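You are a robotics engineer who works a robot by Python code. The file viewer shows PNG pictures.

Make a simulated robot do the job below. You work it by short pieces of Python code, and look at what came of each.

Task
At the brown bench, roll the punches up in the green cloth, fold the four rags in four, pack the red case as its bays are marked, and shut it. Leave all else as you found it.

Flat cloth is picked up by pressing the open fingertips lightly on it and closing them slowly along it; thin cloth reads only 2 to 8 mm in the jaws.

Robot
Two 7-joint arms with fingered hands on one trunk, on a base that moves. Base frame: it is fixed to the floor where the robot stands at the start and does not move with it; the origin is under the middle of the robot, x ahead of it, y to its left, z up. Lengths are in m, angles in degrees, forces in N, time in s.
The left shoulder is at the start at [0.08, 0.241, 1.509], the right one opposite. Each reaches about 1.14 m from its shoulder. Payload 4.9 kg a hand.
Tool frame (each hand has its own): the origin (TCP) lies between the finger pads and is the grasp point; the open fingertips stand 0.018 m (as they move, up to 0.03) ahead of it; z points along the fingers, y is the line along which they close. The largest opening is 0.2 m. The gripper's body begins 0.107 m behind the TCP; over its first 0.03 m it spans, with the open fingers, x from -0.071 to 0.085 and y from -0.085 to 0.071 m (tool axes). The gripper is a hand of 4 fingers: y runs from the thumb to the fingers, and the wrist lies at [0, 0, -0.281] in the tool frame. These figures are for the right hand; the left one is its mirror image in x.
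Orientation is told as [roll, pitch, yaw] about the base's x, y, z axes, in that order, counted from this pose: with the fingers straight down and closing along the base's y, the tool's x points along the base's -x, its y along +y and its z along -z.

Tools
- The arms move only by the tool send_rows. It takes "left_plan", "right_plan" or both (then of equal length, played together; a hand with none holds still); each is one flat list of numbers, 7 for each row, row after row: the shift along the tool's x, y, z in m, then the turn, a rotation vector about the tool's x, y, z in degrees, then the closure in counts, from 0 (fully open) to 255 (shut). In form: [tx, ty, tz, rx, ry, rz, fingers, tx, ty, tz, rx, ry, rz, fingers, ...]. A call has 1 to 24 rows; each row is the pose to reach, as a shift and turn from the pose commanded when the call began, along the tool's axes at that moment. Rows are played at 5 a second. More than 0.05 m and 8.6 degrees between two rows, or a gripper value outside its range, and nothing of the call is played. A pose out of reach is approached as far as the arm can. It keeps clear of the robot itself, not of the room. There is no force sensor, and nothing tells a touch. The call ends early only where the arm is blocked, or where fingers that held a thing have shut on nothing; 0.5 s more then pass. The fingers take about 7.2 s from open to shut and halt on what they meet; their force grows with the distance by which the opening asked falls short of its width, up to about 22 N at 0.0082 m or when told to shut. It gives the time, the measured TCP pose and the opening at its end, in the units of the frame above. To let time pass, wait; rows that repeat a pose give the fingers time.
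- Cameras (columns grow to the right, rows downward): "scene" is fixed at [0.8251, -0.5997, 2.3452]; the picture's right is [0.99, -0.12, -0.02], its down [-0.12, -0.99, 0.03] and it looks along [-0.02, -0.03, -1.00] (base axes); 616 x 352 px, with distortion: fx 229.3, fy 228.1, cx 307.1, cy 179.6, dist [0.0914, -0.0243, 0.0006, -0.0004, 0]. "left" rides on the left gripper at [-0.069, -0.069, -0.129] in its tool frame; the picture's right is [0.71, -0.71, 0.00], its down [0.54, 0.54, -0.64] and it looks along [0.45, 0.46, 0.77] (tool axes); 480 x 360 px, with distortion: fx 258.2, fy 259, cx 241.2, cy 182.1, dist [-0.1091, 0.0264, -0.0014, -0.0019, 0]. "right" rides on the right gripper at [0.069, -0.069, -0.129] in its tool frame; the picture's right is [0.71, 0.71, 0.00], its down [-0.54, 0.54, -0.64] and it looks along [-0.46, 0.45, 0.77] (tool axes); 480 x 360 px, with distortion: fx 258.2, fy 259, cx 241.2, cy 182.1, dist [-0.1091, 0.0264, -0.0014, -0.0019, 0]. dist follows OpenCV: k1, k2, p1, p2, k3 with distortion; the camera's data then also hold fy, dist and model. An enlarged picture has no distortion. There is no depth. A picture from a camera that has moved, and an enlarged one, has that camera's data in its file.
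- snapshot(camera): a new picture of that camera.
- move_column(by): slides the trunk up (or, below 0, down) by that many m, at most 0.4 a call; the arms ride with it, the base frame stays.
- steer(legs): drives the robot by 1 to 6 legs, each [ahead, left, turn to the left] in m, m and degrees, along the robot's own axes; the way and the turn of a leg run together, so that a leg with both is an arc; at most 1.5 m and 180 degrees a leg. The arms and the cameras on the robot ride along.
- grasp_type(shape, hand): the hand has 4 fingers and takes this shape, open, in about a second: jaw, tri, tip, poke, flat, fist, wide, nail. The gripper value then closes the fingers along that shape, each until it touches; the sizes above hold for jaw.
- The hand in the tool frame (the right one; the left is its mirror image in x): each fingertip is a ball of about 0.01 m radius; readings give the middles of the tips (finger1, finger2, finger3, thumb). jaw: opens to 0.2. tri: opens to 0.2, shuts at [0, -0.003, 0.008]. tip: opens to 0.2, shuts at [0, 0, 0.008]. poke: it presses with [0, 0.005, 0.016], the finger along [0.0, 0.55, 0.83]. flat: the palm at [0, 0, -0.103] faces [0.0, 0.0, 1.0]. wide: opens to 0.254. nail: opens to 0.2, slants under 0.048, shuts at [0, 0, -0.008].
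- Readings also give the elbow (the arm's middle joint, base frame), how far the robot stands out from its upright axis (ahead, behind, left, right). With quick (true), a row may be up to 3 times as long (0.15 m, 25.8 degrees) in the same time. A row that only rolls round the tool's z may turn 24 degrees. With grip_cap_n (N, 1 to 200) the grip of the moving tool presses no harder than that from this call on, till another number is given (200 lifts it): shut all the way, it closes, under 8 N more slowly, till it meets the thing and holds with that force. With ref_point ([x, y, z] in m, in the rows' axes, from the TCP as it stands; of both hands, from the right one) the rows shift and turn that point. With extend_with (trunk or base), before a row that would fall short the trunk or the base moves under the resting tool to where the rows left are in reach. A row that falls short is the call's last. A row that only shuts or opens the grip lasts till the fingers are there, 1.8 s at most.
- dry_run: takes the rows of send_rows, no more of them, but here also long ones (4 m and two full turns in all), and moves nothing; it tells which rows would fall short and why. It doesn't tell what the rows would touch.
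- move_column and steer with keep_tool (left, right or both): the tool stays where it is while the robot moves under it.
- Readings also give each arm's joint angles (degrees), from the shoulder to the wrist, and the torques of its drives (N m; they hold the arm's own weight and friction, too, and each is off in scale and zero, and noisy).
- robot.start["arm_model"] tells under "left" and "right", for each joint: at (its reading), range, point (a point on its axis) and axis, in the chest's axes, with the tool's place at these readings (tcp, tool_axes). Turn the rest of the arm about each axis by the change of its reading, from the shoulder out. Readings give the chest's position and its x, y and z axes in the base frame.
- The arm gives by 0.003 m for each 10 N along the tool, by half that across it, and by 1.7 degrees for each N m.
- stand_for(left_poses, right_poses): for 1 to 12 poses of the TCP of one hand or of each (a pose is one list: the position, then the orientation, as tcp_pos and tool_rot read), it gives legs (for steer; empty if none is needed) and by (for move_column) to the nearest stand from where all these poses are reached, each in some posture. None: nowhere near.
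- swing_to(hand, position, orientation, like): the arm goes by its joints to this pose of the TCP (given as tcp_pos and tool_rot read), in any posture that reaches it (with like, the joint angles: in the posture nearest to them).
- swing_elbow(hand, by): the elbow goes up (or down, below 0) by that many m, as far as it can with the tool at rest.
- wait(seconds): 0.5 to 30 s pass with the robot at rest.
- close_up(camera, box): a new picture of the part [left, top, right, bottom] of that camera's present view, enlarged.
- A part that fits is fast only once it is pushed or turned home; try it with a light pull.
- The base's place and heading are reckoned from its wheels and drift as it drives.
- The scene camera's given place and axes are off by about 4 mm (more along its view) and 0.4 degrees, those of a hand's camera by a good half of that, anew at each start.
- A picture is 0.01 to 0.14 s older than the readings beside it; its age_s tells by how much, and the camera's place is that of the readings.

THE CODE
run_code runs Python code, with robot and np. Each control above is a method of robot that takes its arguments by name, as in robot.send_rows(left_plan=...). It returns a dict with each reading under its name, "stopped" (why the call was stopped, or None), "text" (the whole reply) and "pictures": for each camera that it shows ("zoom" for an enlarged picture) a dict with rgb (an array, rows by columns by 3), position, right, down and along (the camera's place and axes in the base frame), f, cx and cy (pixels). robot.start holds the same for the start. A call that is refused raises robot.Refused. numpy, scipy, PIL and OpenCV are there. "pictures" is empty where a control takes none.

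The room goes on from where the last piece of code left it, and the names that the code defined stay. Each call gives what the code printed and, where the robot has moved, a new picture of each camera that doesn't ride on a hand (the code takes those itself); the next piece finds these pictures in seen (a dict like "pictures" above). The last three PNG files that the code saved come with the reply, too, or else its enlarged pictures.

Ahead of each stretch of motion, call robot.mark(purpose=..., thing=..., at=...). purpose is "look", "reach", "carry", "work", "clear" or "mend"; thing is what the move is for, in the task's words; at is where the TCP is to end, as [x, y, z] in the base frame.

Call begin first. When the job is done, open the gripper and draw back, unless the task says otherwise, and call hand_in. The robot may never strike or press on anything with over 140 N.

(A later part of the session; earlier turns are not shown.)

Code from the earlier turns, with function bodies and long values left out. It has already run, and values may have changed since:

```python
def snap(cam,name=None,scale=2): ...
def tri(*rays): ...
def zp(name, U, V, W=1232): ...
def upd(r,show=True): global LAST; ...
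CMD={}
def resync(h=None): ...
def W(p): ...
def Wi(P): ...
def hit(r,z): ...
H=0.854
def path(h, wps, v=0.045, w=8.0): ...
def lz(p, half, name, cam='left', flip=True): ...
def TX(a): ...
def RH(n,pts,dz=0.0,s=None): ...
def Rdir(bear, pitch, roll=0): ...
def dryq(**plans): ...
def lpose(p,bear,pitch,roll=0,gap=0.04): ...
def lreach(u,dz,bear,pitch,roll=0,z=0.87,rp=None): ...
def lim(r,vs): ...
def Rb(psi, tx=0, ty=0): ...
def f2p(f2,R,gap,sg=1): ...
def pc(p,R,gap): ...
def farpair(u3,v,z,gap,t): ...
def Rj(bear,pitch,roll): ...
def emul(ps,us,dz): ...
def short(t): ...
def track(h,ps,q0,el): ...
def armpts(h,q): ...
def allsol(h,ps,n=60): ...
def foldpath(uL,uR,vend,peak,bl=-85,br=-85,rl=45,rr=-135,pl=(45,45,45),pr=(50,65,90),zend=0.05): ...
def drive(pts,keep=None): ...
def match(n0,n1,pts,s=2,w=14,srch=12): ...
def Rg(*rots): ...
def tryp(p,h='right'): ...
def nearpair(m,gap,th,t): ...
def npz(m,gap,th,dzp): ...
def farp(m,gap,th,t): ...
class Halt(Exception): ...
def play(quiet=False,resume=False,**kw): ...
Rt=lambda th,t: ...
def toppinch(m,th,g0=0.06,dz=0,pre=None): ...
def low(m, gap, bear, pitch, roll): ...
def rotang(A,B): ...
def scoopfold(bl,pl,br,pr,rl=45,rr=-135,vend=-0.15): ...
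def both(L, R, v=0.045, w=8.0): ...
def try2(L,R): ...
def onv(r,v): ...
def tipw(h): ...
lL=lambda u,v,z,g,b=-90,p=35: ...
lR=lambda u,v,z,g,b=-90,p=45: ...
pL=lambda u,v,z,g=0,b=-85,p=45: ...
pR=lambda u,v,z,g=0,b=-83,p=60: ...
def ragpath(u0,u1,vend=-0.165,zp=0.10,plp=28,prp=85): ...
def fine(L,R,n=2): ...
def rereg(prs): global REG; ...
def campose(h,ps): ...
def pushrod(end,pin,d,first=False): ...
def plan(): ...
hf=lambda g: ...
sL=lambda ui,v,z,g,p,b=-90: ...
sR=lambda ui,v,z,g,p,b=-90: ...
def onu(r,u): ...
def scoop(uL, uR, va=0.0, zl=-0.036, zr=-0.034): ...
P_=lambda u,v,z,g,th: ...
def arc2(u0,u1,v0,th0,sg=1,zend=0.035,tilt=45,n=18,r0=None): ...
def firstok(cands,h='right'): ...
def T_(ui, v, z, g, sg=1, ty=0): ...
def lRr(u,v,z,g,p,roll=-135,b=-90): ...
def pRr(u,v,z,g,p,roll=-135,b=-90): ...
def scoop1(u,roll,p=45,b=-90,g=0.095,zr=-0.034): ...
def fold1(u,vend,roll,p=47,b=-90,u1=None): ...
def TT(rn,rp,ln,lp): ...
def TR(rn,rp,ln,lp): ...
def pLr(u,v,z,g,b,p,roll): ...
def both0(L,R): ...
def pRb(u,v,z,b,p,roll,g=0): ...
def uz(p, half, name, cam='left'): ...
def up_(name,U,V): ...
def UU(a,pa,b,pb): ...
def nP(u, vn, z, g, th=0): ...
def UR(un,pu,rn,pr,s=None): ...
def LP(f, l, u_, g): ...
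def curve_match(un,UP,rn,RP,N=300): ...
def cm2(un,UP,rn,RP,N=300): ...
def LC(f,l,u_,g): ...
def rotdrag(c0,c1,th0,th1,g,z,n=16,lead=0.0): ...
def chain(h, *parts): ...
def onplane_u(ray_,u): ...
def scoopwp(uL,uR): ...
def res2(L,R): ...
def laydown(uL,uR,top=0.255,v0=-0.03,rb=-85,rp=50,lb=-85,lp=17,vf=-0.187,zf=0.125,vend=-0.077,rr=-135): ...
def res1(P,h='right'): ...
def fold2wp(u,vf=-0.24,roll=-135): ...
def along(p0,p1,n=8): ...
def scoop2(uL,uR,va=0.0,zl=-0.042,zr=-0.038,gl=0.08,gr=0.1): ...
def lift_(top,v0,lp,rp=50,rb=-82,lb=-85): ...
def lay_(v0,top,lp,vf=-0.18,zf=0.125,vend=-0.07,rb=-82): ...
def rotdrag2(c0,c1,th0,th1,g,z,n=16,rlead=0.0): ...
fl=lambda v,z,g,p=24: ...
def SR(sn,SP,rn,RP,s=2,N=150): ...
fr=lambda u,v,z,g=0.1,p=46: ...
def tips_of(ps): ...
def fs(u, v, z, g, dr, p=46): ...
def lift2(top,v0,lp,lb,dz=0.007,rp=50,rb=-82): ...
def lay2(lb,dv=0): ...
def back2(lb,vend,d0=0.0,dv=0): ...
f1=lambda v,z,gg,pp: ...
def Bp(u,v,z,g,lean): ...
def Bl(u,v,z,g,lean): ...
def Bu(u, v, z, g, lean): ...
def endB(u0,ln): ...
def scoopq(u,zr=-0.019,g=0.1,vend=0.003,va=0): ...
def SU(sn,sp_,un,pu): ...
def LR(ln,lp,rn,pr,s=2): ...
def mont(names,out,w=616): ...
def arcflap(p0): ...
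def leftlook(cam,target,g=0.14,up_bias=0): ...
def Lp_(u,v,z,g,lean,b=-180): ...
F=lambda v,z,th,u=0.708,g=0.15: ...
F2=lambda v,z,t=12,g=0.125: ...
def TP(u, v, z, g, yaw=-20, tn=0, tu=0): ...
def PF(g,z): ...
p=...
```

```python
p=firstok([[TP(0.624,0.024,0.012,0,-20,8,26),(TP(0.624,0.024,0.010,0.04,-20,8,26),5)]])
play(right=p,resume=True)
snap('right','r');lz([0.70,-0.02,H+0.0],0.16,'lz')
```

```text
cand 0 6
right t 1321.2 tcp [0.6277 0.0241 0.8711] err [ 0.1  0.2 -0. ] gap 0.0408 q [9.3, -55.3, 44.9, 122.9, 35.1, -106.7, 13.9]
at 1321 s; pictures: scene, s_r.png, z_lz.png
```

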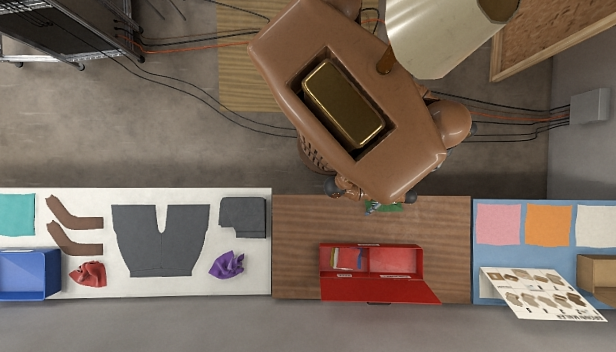

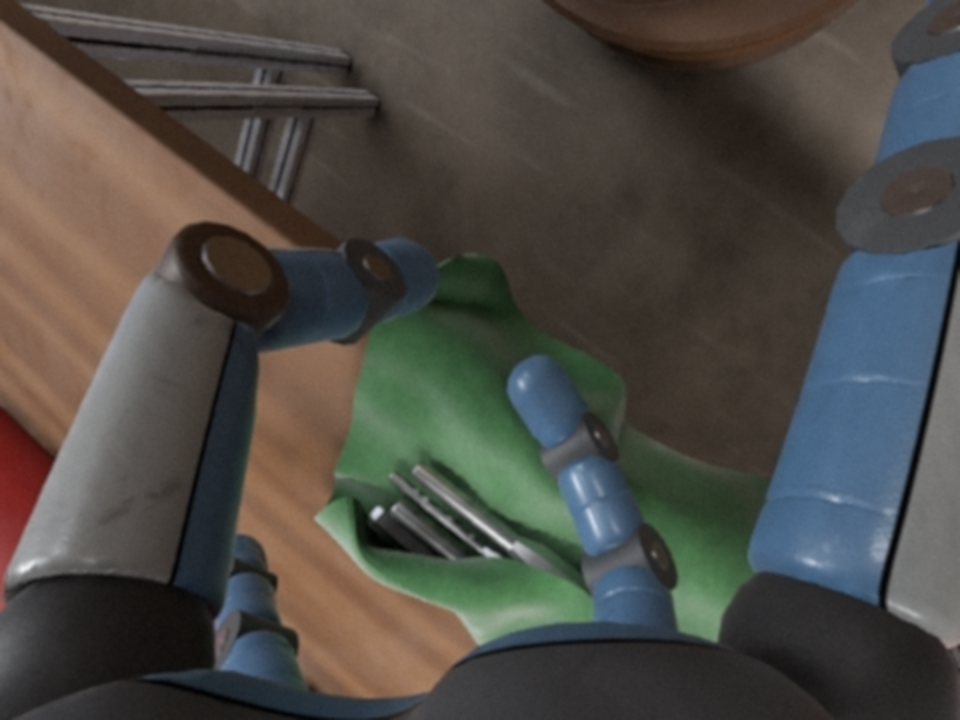

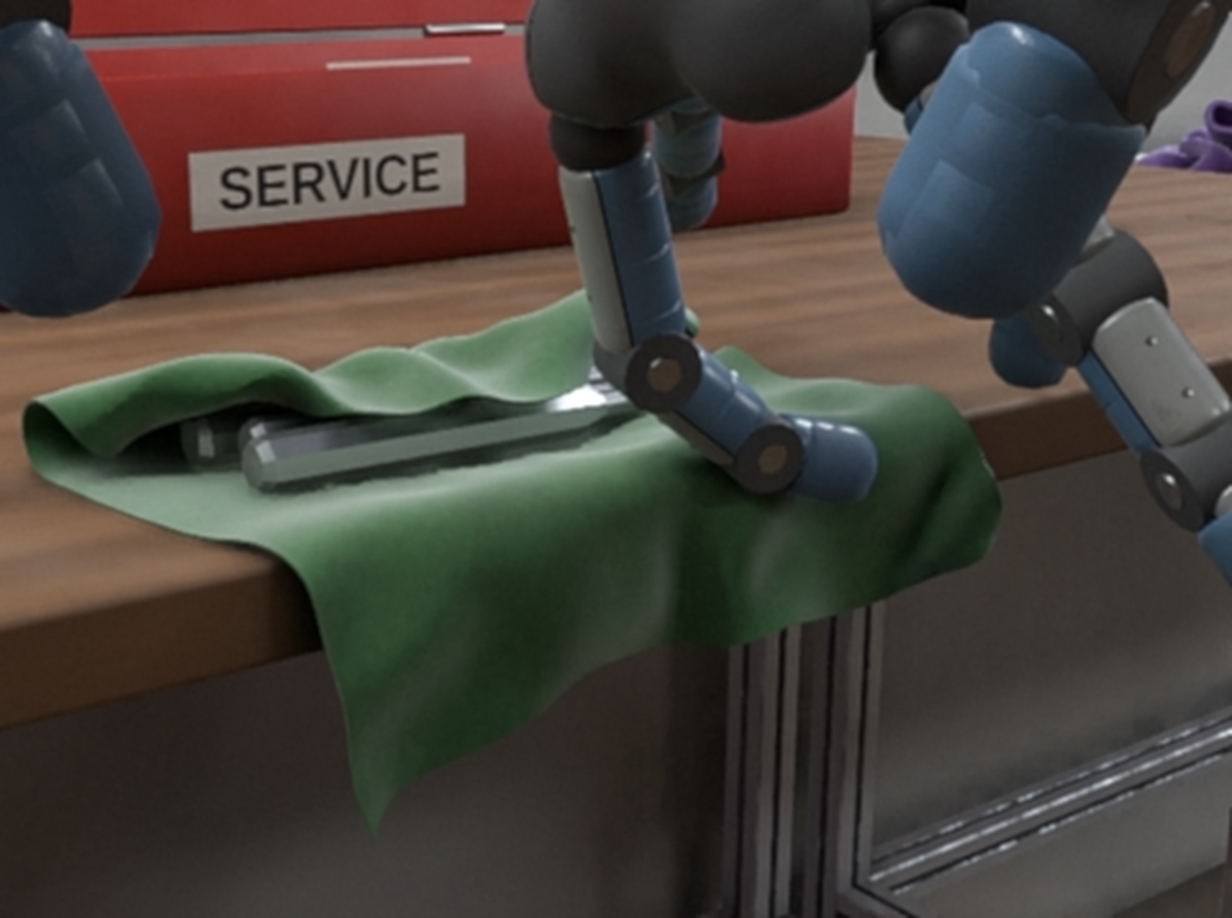

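```python
def cam_of(p):
    P,R,_=p;c=Wi(P+R@np.array([0.069,-0.069,-0.129]))-[0,0,H];d=Wi(P+R@np.array([-0.46,0.45,0.77]))-Wi(P);return c.round(3),d.round(2)
print(cam_of(CMD['right']))
for th in (0,-45,-90):
    print(th,cam_of(P_(0.71,-0.04,0.1,0.2,th)))
print(cam_of(lRr(0.70,0.06,-0.02,0.1,45)))
print(cam_of(pRr(0.70,0.0,0.08,0.1,80)))
print(tipw('right'))
```

```text
(array([0.648, 0.108, 0.154]), array([-0.1 , -0.56, -0.83]))
0 (array([ 0.612, -0.04 ,  0.237]), array([ 0.64, -0.01, -0.77]))
-45 (array([0.641, 0.029, 0.237]), array([ 0.45, -0.46, -0.77]))
-90 (array([0.71 , 0.058, 0.237]), array([-0.01, -0.64, -0.77]))
(array([0.602, 0.127, 0.107]), array([ 0.64, -0.55, -0.54]))
(array([0.602, 0.024, 0.215]), array([ 0.64, -0.14, -0.76]))
[[ 0.6731  0.1612  0.0106]
 [ 0.6485  0.015  -0.0036]
 [ 0.5929 -0.1157  0.0471]
 [ 0.5995  0.0332  0.0232]]
at 1321 s; pictures: none, as the robot has not moved
```

```python
robot.mark(purpose='reach',thing='green cloth: near flap',at=W([0.70,0.0,H+0.09]).tolist())
p=firstok([[TP(0.635,0.028,0.05,0.05,-20,8,24),pRr(0.70,0.0,0.09,0.07,78)]])
play(right=p,resume=True)
upd(robot.grasp_type(shape='jaw',hand='right'));resync()
snap('right','r');lz([0.72,-0.02,H+0.0],0.16,'lz');uz([0.71,-0.06,H+0.0],0.15,'rz','right')
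```

```text
["right hand would fall short: row 10 (row 10: the arm would meet the robot's body; short by 0.009 m and 8.0 degrees; the last pose is in reach with the"] right hand would fall short: row 10 (row 10: the arm would meet the robot's body; short by 0.009 m and 8.0 degrees; the last pose is in reach with the trunk moved by 0.05 m; with extend_with the robot looks for a place from which the rows are in reach)
Traceback (most recent call last):
  File "code514", line 3, in <module>
    play(right=p,resume=True)
    ~~~~^^^^^^^^^^^^^^^^^^^^^
  File "code155", line 3, in play
    plans={h:list(kw.pop(h)) for h in('left','right') if h in kw}
             ~~~~^^^^^^^^^^^
TypeError: 'NoneType' object is not iterable
at 1321 s; pictures: scene
```

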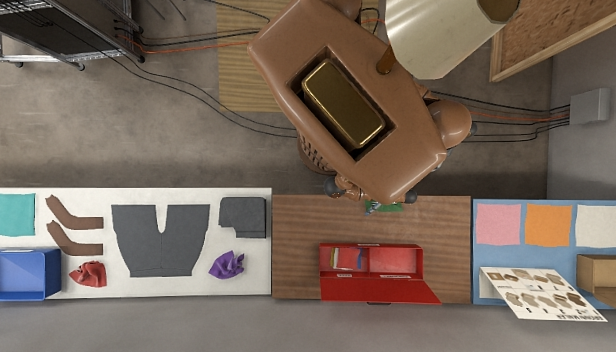

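```python
robot.mark(purpose='reach',thing='green cloth: near flap',at=W([0.70,0.0,H+0.09]).tolist())
r=upd(robot.move_column(by=0.07,keep_tool='left'));resync();print(r['stopped'],tipw('right'))
p=firstok([[pRr(0.70,0.0,0.09,0.07,78)],[pRr(0.705,-0.01,0.08,0.07,75)]])
play(right=p,resume=True)
upd(robot.grasp_type(shape='jaw',hand='right'));resync()
snap('right','r');lz([0.72,-0.02,H+0.0],0.16,'lz');uz([0.71,-0.06,H+0.0],0.15,'rz','right')
```

```text
None [[ 0.6729  0.16    0.0782]
 [ 0.6485  0.0143  0.0659]
 [ 0.593  -0.1164  0.1166]
 [ 0.5996  0.0325  0.0927]]
cand 0 9
right t 1325.2 tcp [0.6994 0.0016 0.9528] err [-0.6 -0.   1. ] gap 0.0705 q [13.0, -65.3, 37.9, 132.8, 22.5, -76.6, -40.6]
at 1326 s; pictures: scene, s_r.png, z_lz.png, z_rz.png
```

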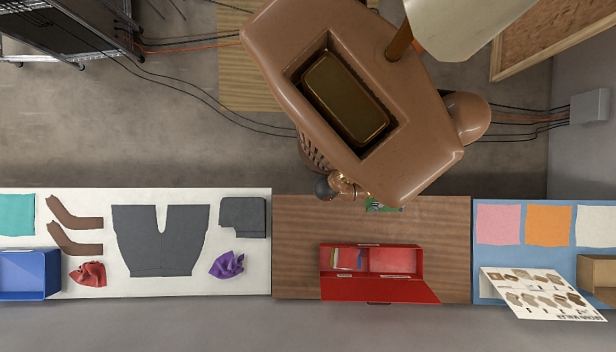

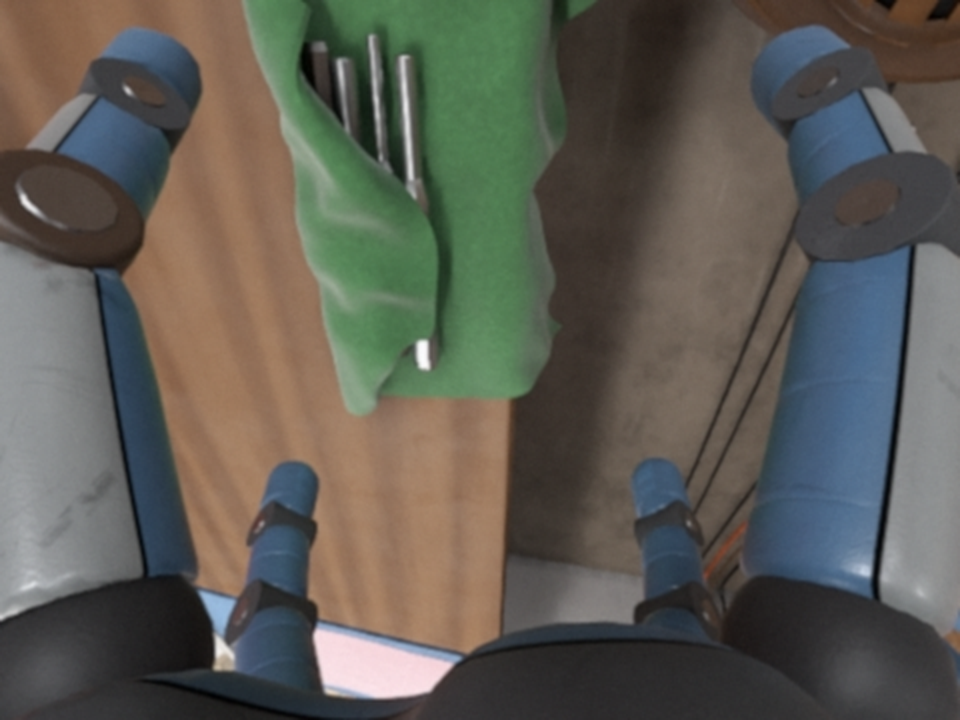

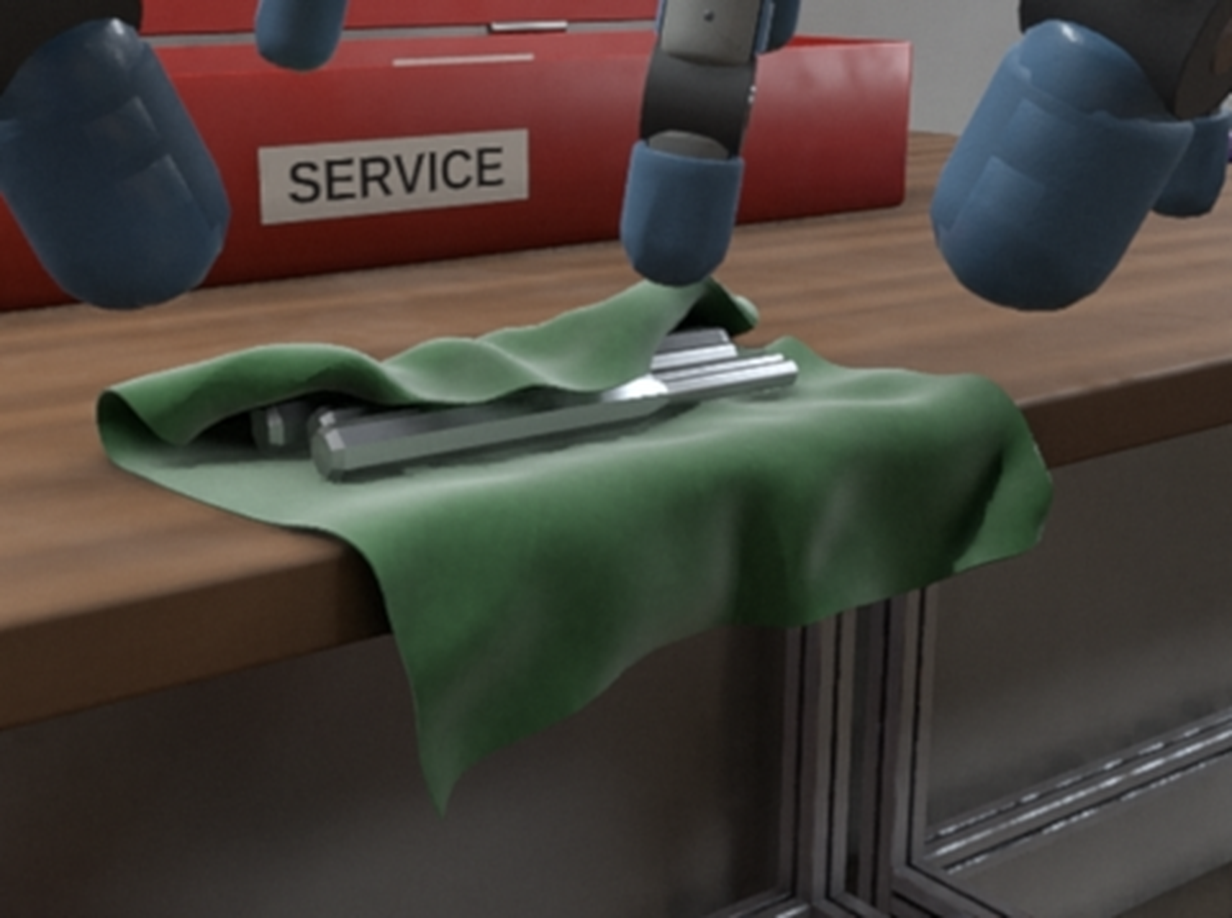

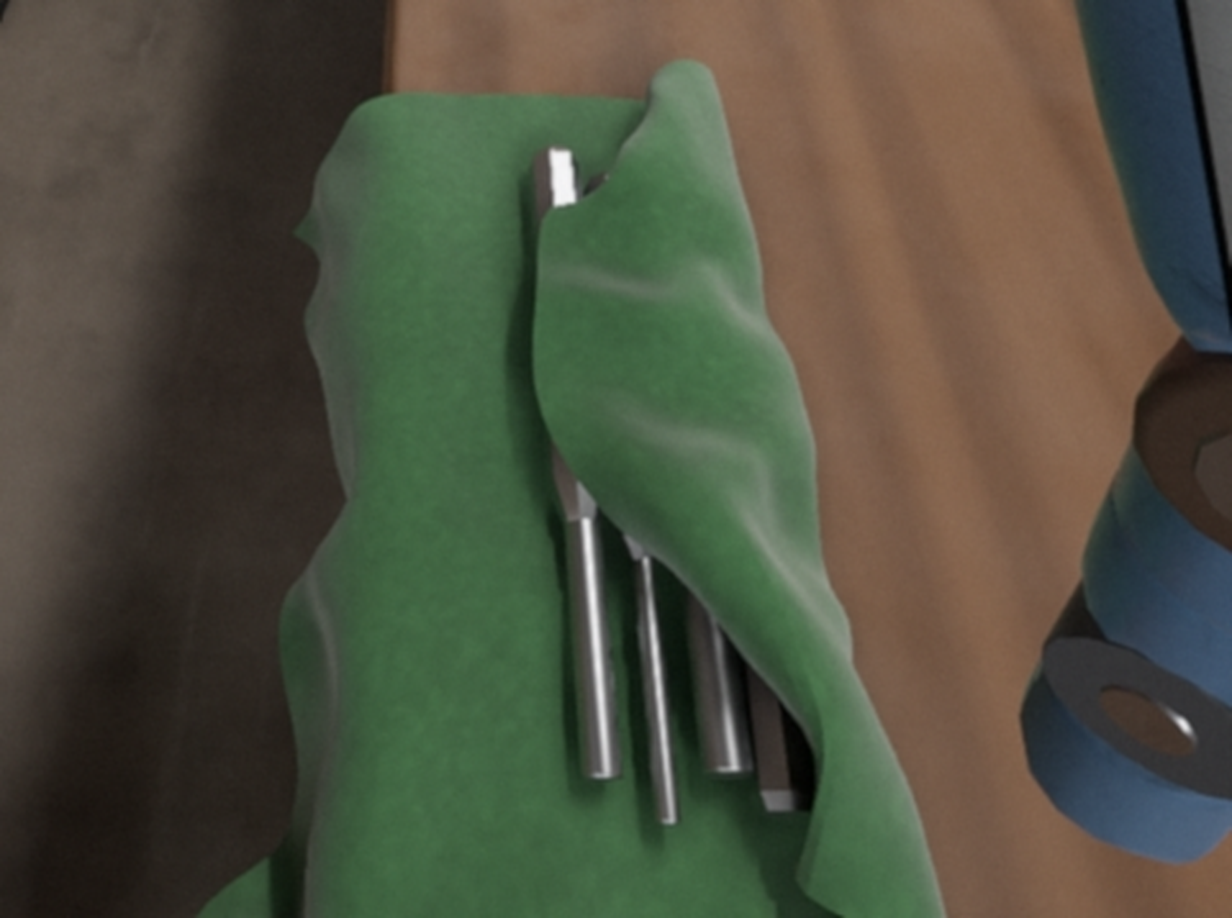

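```python
def LU(lp,up,ln='lz',un='rz'):
    X,e=tri(zp(ln,*lp),up_(un,*up));X=Wi(X)-[0,0,H];print(lp,up,X.round(4),round(e[0],4));return X
LU((752,325),(800,885));LU((700,300),(820,750));LU((655,350),(740,650));LU((795,372),(602,778));LU((325,455),(555,150));LU((442,812),(295,235));LU((105,400),(685,62));LU((725,335),(785,808))
for p in [(940,915),(850,660),(815,460),(765,310),(720,100)]:print(p,(Wi(hit(up_('rz',*p),H+0.012))).round(4))
for p in [(442,812),(530,735),(620,675),(700,630),(780,628),(870,600),(955,570),(1040,545)]:
    o,d=zp('lz',*p);o=Wi(o);d=Wi(zp('lz',*p)[0]+d)-o
    print(p,[(o+d*(v-o[1])/d[1]-[0,0,H]).round(3).tolist() for v in (0.005,0.02,0.035)])
```

```text
(752, 325) (800, 885) [ 0.6155 -0.0851  0.012 ] 0.0013
(700, 300) (820, 750) [ 0.6356 -0.0884  0.0224] 0.002
(655, 350) (740, 650) [ 0.6569 -0.0829  0.0095] 0.0011
(795, 372) (602, 778) [ 0.6317 -0.0489  0.0059] 0.0027
(325, 455) (555, 150) [ 0.792  -0.0505  0.0073] 0.0035
(442, 812) (295, 235) [ 0.8013  0.02   -0.0627] 0.0015
(105, 400) (685, 62) [ 0.8302 -0.0953  0.0175] 0.0019
(725, 335) (785, 808) [ 0.6275 -0.0853  0.0105] 0.0019
(940, 915) [ 0.6121 -0.1142  0.866 ]
(850, 660) [ 0.6563 -0.1081  0.866 ]
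(815, 460) [ 0.7019 -0.1117  0.866 ]
(765, 310) [ 0.7443 -0.1078  0.866 ]
(720, 100) [ 0.8235 -0.1097  0.866 ]
(442, 812) [[0.791, 0.005, -0.073], [0.8, 0.02, -0.064], [0.809, 0.035, -0.055]]
(530, 735) [[0.765, 0.005, -0.059], [0.775, 0.02, -0.051], [0.785, 0.035, -0.043]]
(620, 675) [[0.736, 0.005, -0.05], [0.748, 0.02, -0.043], [0.76, 0.035, -0.035]]
(700, 630) [[0.71, 0.005, -0.044], [0.723, 0.02, -0.037], [0.735, 0.035, -0.029]]
(780, 628) [[0.681, 0.005, -0.05], [0.695, 0.02, -0.042], [0.709, 0.035, -0.034]]
(870, 600) [[0.647, 0.005, -0.049], [0.663, 0.02, -0.042], [0.678, 0.035, -0.034]]
(955, 570) [[0.612, 0.005, -0.048], [0.629, 0.02, -0.04], [0.646, 0.035, -0.032]]
(1040, 545) [[0.575, 0.005, -0.047], [0.593, 0.02, -0.04], [0.612, 0.035, -0.032]]
at 1326 s; pictures: none, as the robot has not moved
```

```python
print(tipw('left'))
f=lambda v,z:farp([0.72,v,H+z],0.2,0,10)
robot.mark(purpose='work',thing='green cloth: inner flap over the punches',at=W([0.72,0.03,H+0.04]).tolist())
p=firstok([[f(-0.137,0.045),f(-0.135,0.012),(f(-0.113,0.013),2),(f(-0.101,0.023),2)]])
play(right=p,resume=True);print(tipw('right'))
lz([0.72,-0.05,H+0.0],0.14,'lz');snap('right','r')
```

```text
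[[0.8928 0.2842 0.0441]
 [0.8455 0.218  0.1001]
 [0.9251 0.161  0.1006]
 [0.9736 0.2253 0.0445]]
cand 0 8
right t 1328.2 tcp [ 0.7211 -0.0252  0.8977] err [ 1.2  0.8 -0.6] gap 0.1998 q [13.7, -51.9, 54.5, 112.5, 50.1, -82.6, -67.9]
[[ 0.6437  0.0522  0.0478]
 [ 0.7986  0.0526  0.0507]
 [ 0.7984 -0.1     0.0231]
 [ 0.6435 -0.0998  0.0225]]
at 1328 s; pictures: scene, z_lz.png, s_r.png
```

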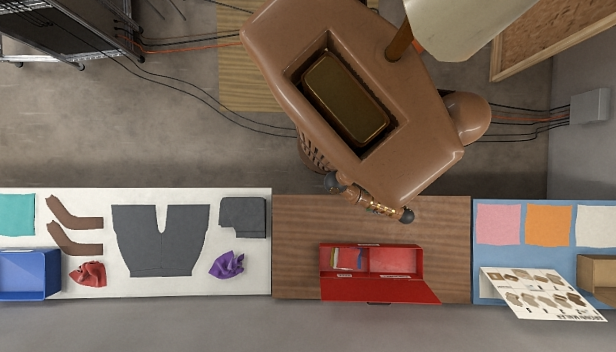

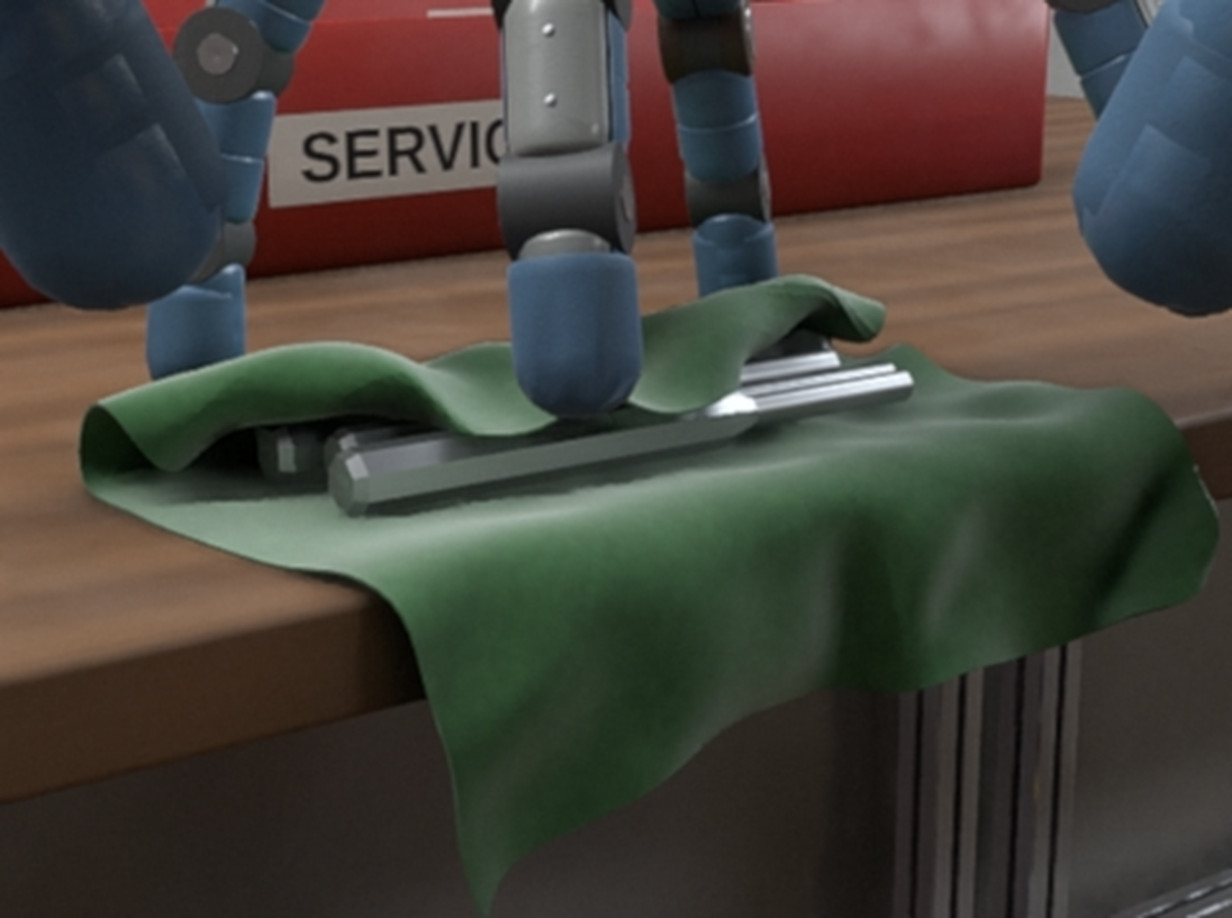

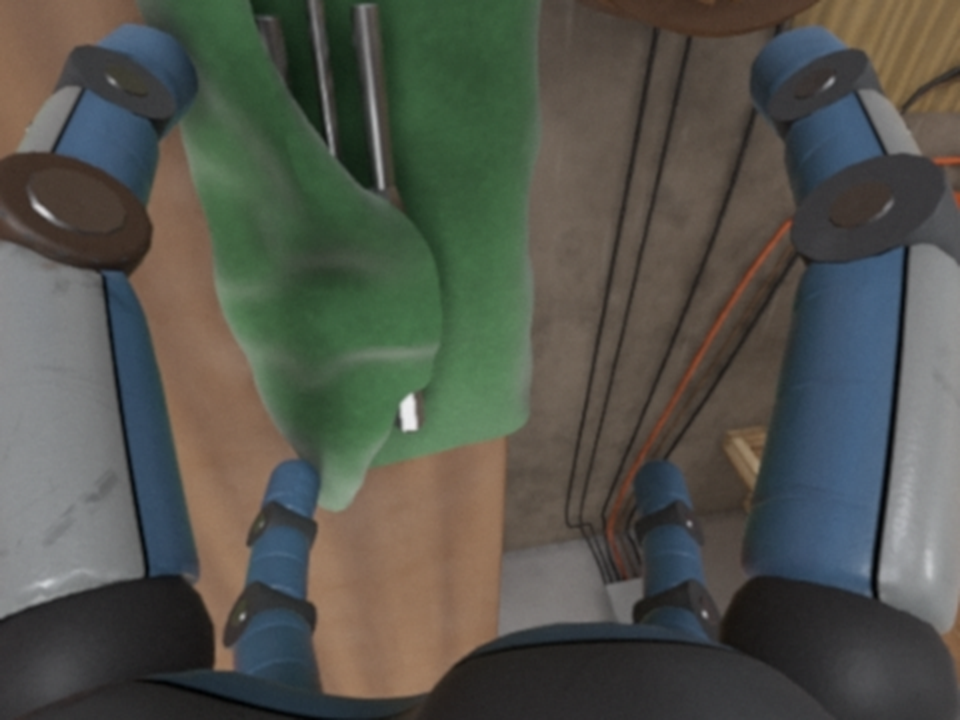

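```python
p=firstok([[(f(-0.088,0.0245),2),(f(-0.062,0.0235),3)]])
play(right=p,resume=True)
lz([0.72,-0.05,H+0.0],0.14,'lz');snap('right','r')
```

```text
cand 0 5
right t 1329.8 tcp [0.7206 0.0134 0.8981] err [ 0.7  0.4 -0.7] gap 0.1998 q [13.9, -54.8, 49.0, 116.8, 49.0, -79.8, -62.3]
at 1330 s; pictures: scene, z_lz.png, s_r.png
```

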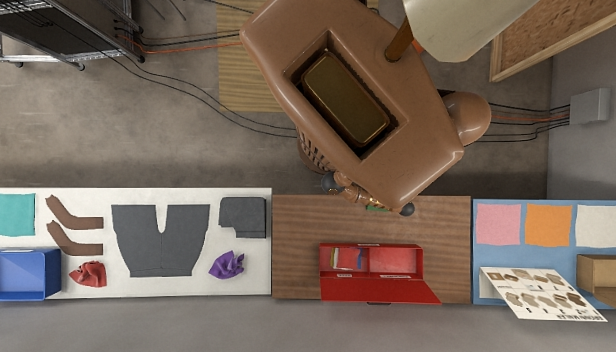

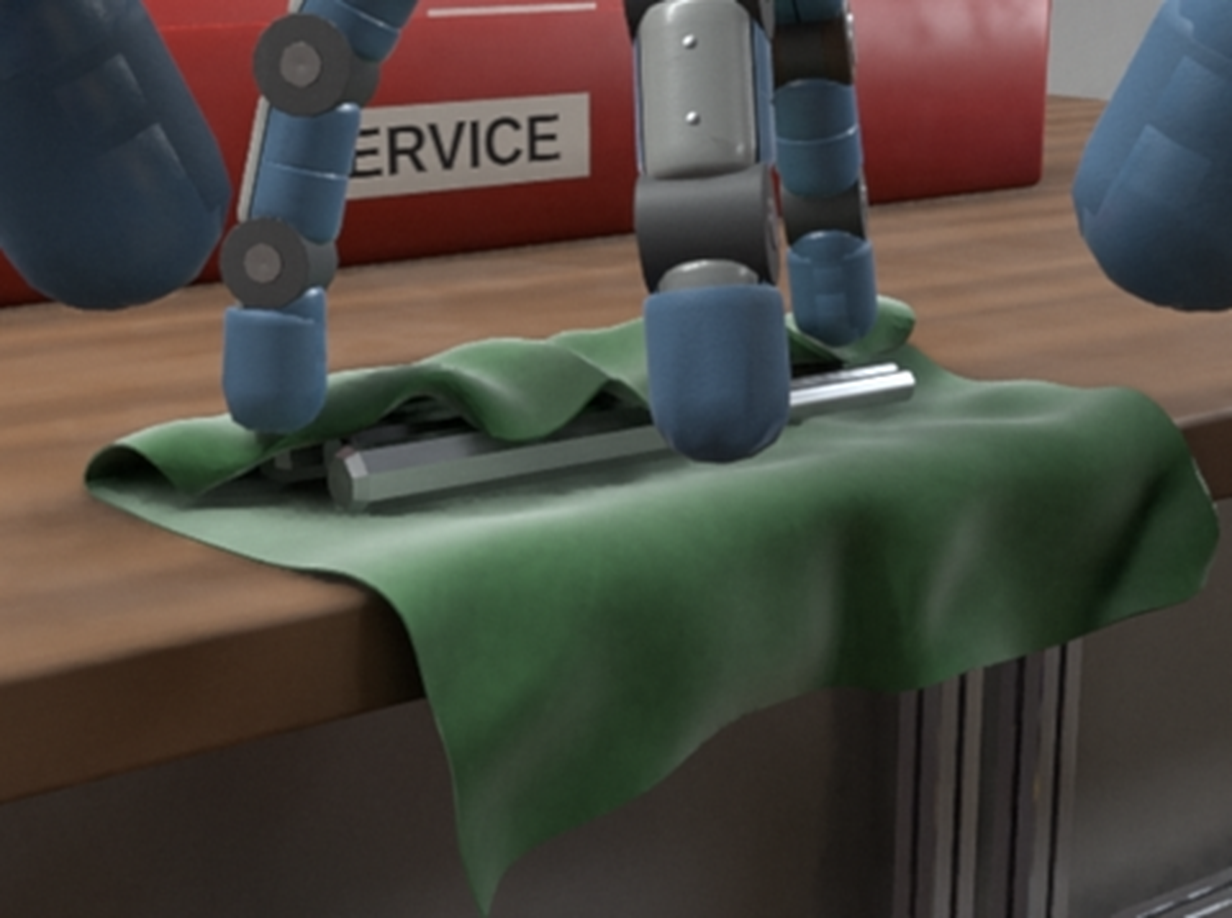

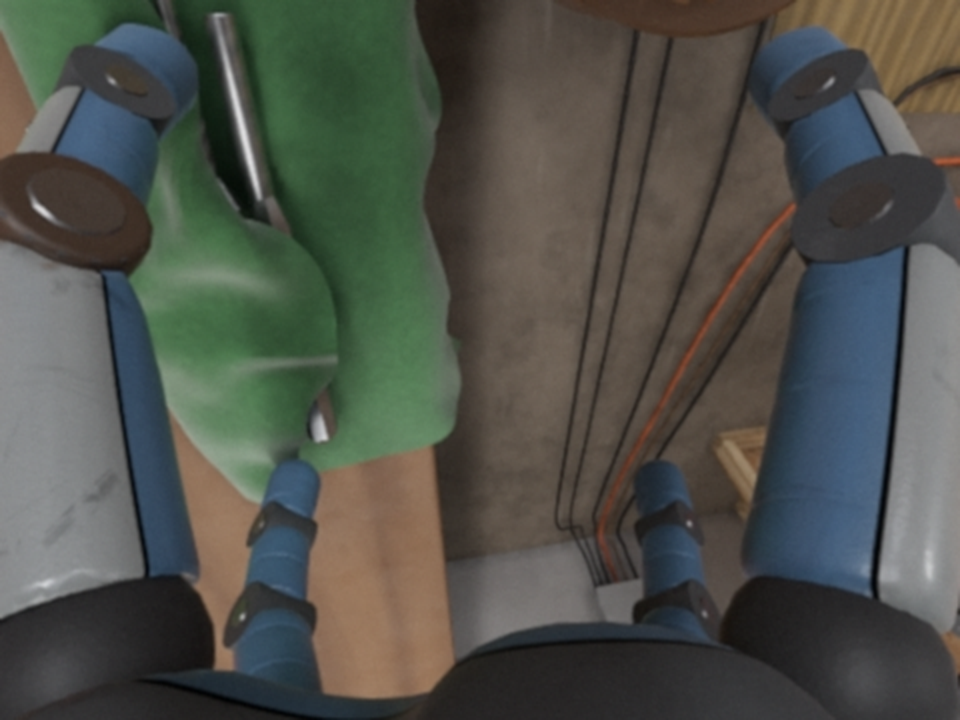

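```python
RH('r',[(415,10),(420,50),(440,110),(425,200),(435,250),(448,300),(460,345),(460,385),(450,430)],-0.04,2)
RH('r',[(436,460),(445,600)],0.0,2)
for pit in (10,20,30):
  for g in (0.14,0.17):
    wp=[lRr(0.72,0.12,0.0,g,45),lRr(0.72,0.06,-0.07,g,pit),lRr(0.72,0.005,-0.07,g,pit),lRr(0.72,0.012,-0.0,g,pit),lRr(0.72,-0.03,0.045,g,45),lRr(0.72,-0.13,0.015,g,65)]
    print(pit,g,tryp(path('right',wp)))
```

```text
(415, 10) [0.6371 0.0052]
(420, 50) [0.6499 0.0061]
(440, 110) [0.6711 0.0123]
(425, 200) [0.7069 0.0042]
(435, 250) [0.7307 0.0071]
(448, 300) [0.7579 0.0118]
(460, 345) [0.7861 0.0168]
(460, 385) [0.8141 0.016 ]
(450, 430) [0.8494 0.0089]
(436, 460) [ 0.8268 -0.0024]
(445, 600) [ 0.9846 -0.0058]
10 0.14 True
10 0.17 True
20 0.14 True
20 0.17 True
30 0.14 True
30 0.17 True
at 1330 s; pictures: scene
```

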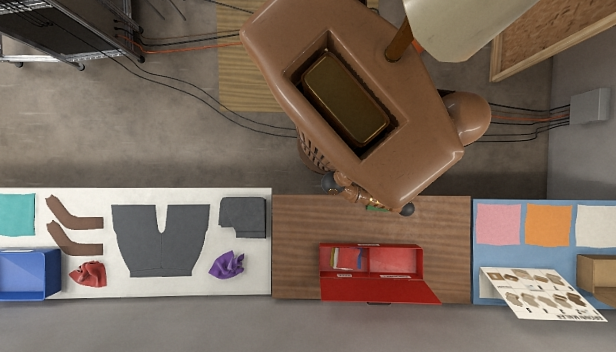

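```python
g=0.15;U0=0.715
s=lambda v,z,p:lRr(U0,v,z,g,p)
robot.mark(purpose='reach',thing='green cloth: near flap, from below',at=W([U0,0.0,H+0.04]).tolist())
wp=[f(-0.04,0.04),s(0.085,0.0,55),s(0.065,-0.055,25),s(0.04,-0.076,12),s(-0.014,-0.076,12),s(-0.012,-0.062,12),(s(0.0,-0.05,12),2),(s(0.011,-0.04,12),2),(s(0.012,-0.016,14),3)]
p=firstok([wp])
def tips_of(ps):
    P,R,c=ps;gap=0.2*(1-c/255);a=gap/2+0.0095
    return np.array([Wi(P+R@np.array(t))-[0,0,H] for t in ([a,0,.008],[0,a,.008],[-a,0,.008],[0,-a,.008])])
for q in p[:18]:print(tips_of(q)[[0,2]].round(3).tolist())
```

```text
cand 0 23
[[0.643, 0.113, 0.067], [0.797, -0.04, 0.04]]
[[0.645, 0.111, 0.053], [0.794, -0.038, 0.047]]
[[0.647, 0.107, 0.04], [0.79, -0.035, 0.053]]
[[0.649, 0.103, 0.028], [0.786, -0.031, 0.058]]
[[0.651, 0.098, 0.018], [0.782, -0.026, 0.063]]
[[0.653, 0.092, 0.008], [0.779, -0.02, 0.066]]
[[0.655, 0.085, 0.0], [0.775, -0.013, 0.069]]
[[0.655, 0.081, -0.015], [0.775, -0.007, 0.066]]
[[0.655, 0.076, -0.029], [0.775, -0.001, 0.062]]
[[0.655, 0.071, -0.043], [0.775, 0.007, 0.058]]
[[0.655, 0.065, -0.055], [0.775, 0.014, 0.053]]
[[0.655, 0.053, -0.066], [0.775, 0.015, 0.047]]
[[0.655, 0.04, -0.076], [0.775, 0.015, 0.041]]
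[[0.655, 0.013, -0.076], [0.775, -0.012, 0.041]]
[[0.655, -0.014, -0.076], [0.775, -0.039, 0.041]]
[[0.655, -0.012, -0.062], [0.775, -0.037, 0.055]]
[[0.655, -0.006, -0.056], [0.775, -0.031, 0.061]]
[[0.655, 0.0, -0.05], [0.775, -0.025, 0.067]]
at 1330 s; pictures: scene
```

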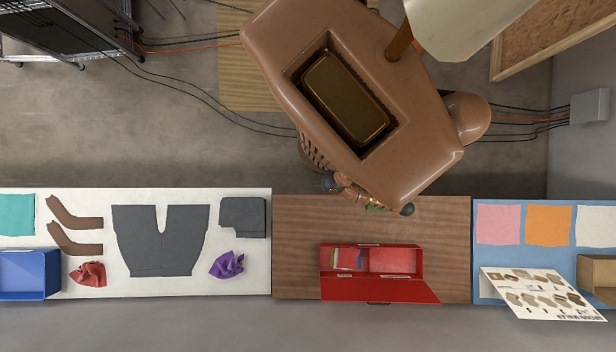

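```python
play(right=p[:16],resume=True);print(tipw('right'))
lz([0.72,-0.0,H-0.02],0.14,'lz');snap('right','r')
```

```text
right t 1333.5 tcp [ 0.7159 -0.0156  0.8521] err [ 1.   0.9 -0. ] gap 0.1479 q [7.2, -38.2, 8.9, 89.4, -58.4, -100.1, -1.5]
[[ 0.6559 -0.0104 -0.0623]
 [ 0.7755 -0.0116 -0.0616]
 [ 0.7756 -0.0364  0.0543]
 [ 0.6559 -0.0362  0.0543]]
at 1334 s; pictures: scene, z_lz.png, s_r.png
```

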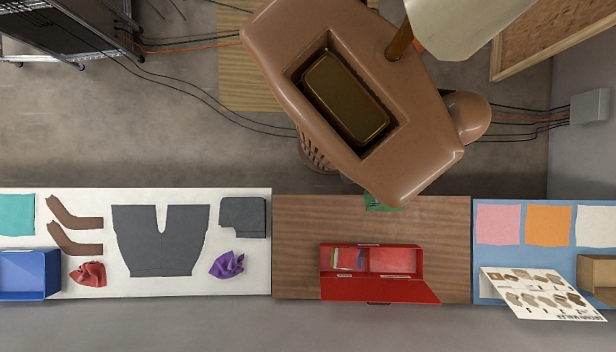

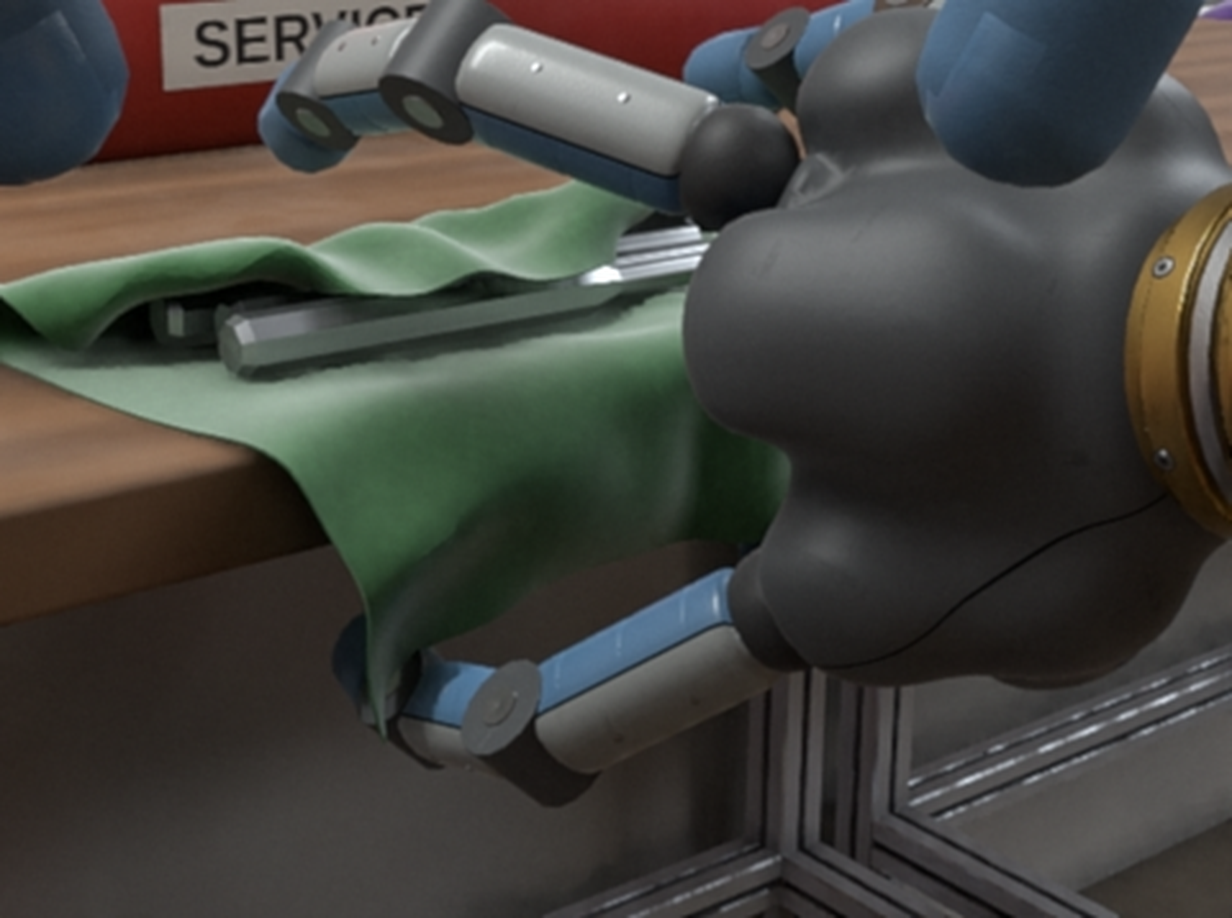

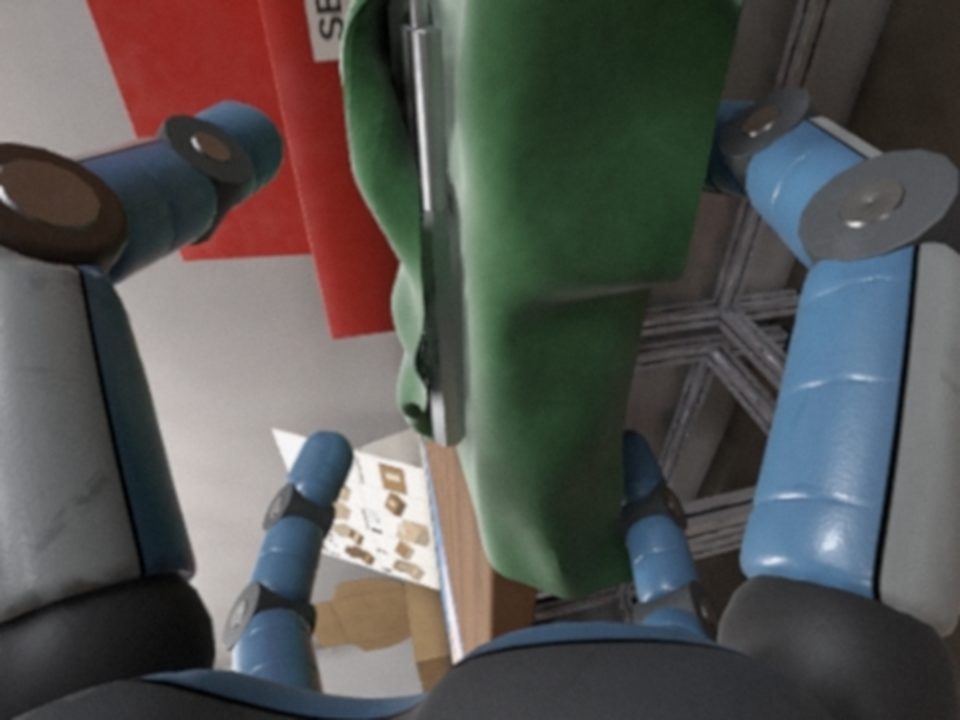

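```python
robot.mark(purpose='work',thing='green cloth: lift the near flap over the punches',at=W([U0,-0.15,H+0.05]).tolist())
play(right=p[16:],resume=True);print(tipw('right'))
lz([0.72,-0.0,H-0.01],0.14,'lz');snap('right','r')
```

```text
right t 1335.4 tcp [0.7164 0.0059 0.8974] err [ 1.5  0.4 -0.5] gap 0.1479 q [9.9, -41.6, 6.5, 99.9, -59.6, -102.9, -7.5]
[[ 0.6562  0.0127 -0.0166]
 [ 0.7758  0.0116 -0.0164]
 [ 0.7764 -0.0164  0.0987]
 [ 0.6568 -0.0163  0.0992]]
at 1336 s; pictures: scene, z_lz.png, s_r.png
```

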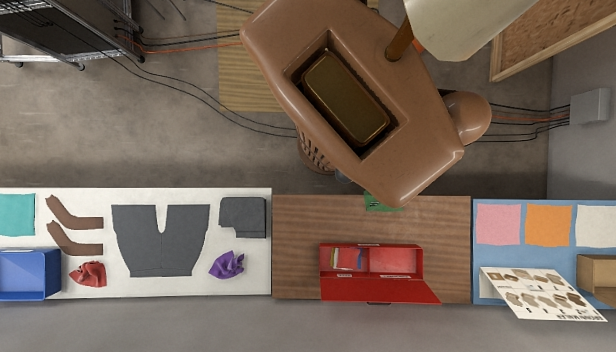

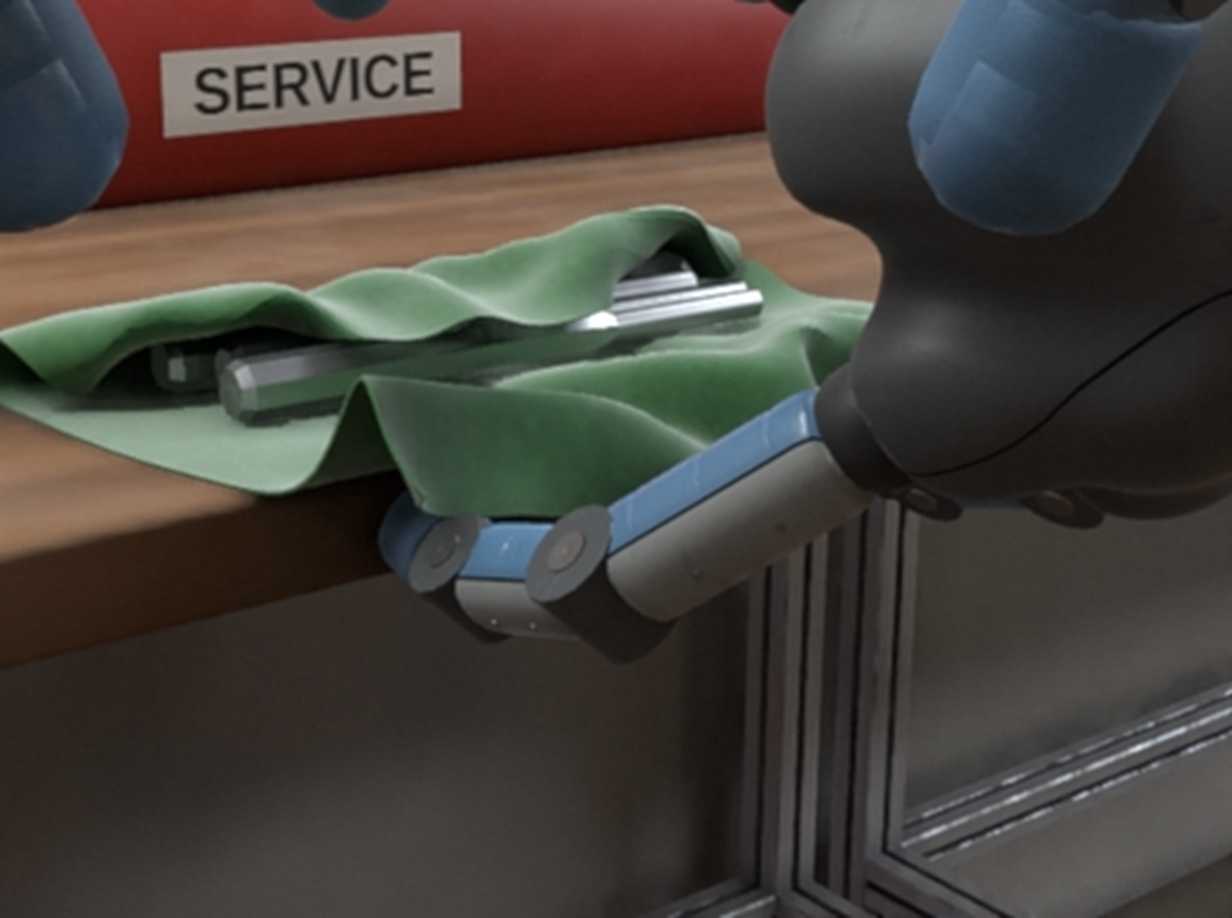

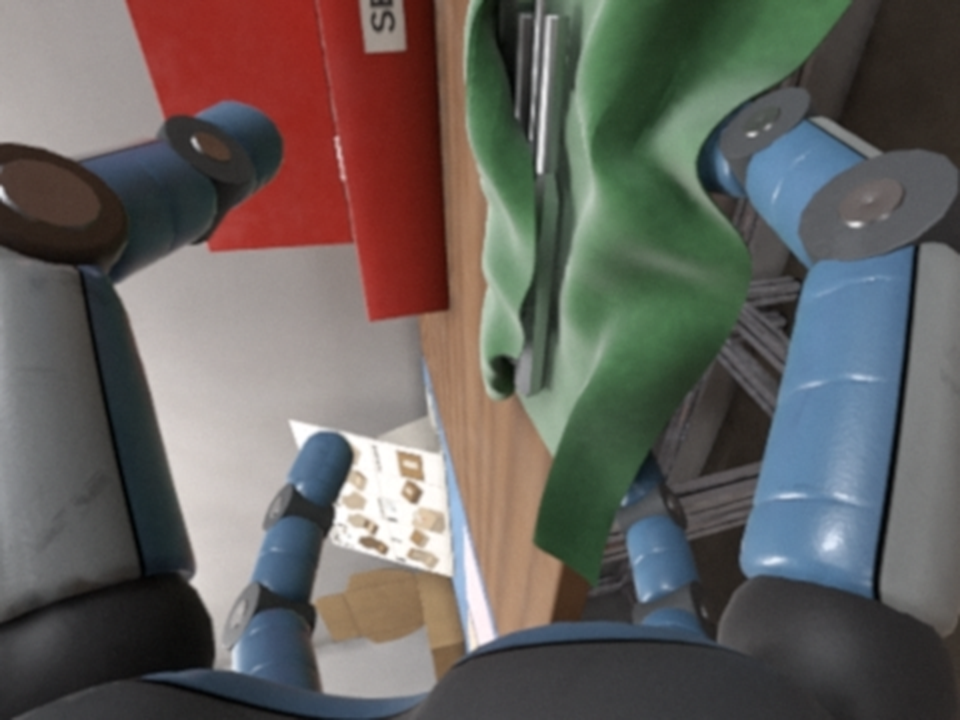

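```python
p=firstok([[(s(0.02,0.002,10),2),(s(0.017,0.025,6),2),(s(0.003,0.045,6),2)]])
play(right=p,resume=True)
lz([0.72,-0.03,H+0.02],0.14,'lz');snap('right','r')
```

```text
cand 0 6
right t 1337.2 tcp [0.716  0.0047 0.9589] err [ 1.  -0.2 -0.4] gap 0.1479 q [9.0, -43.4, 6.0, 104.5, -66.2, -109.7, -11.4]
at 1337 s; pictures: scene, z_lz.png, s_r.png
```

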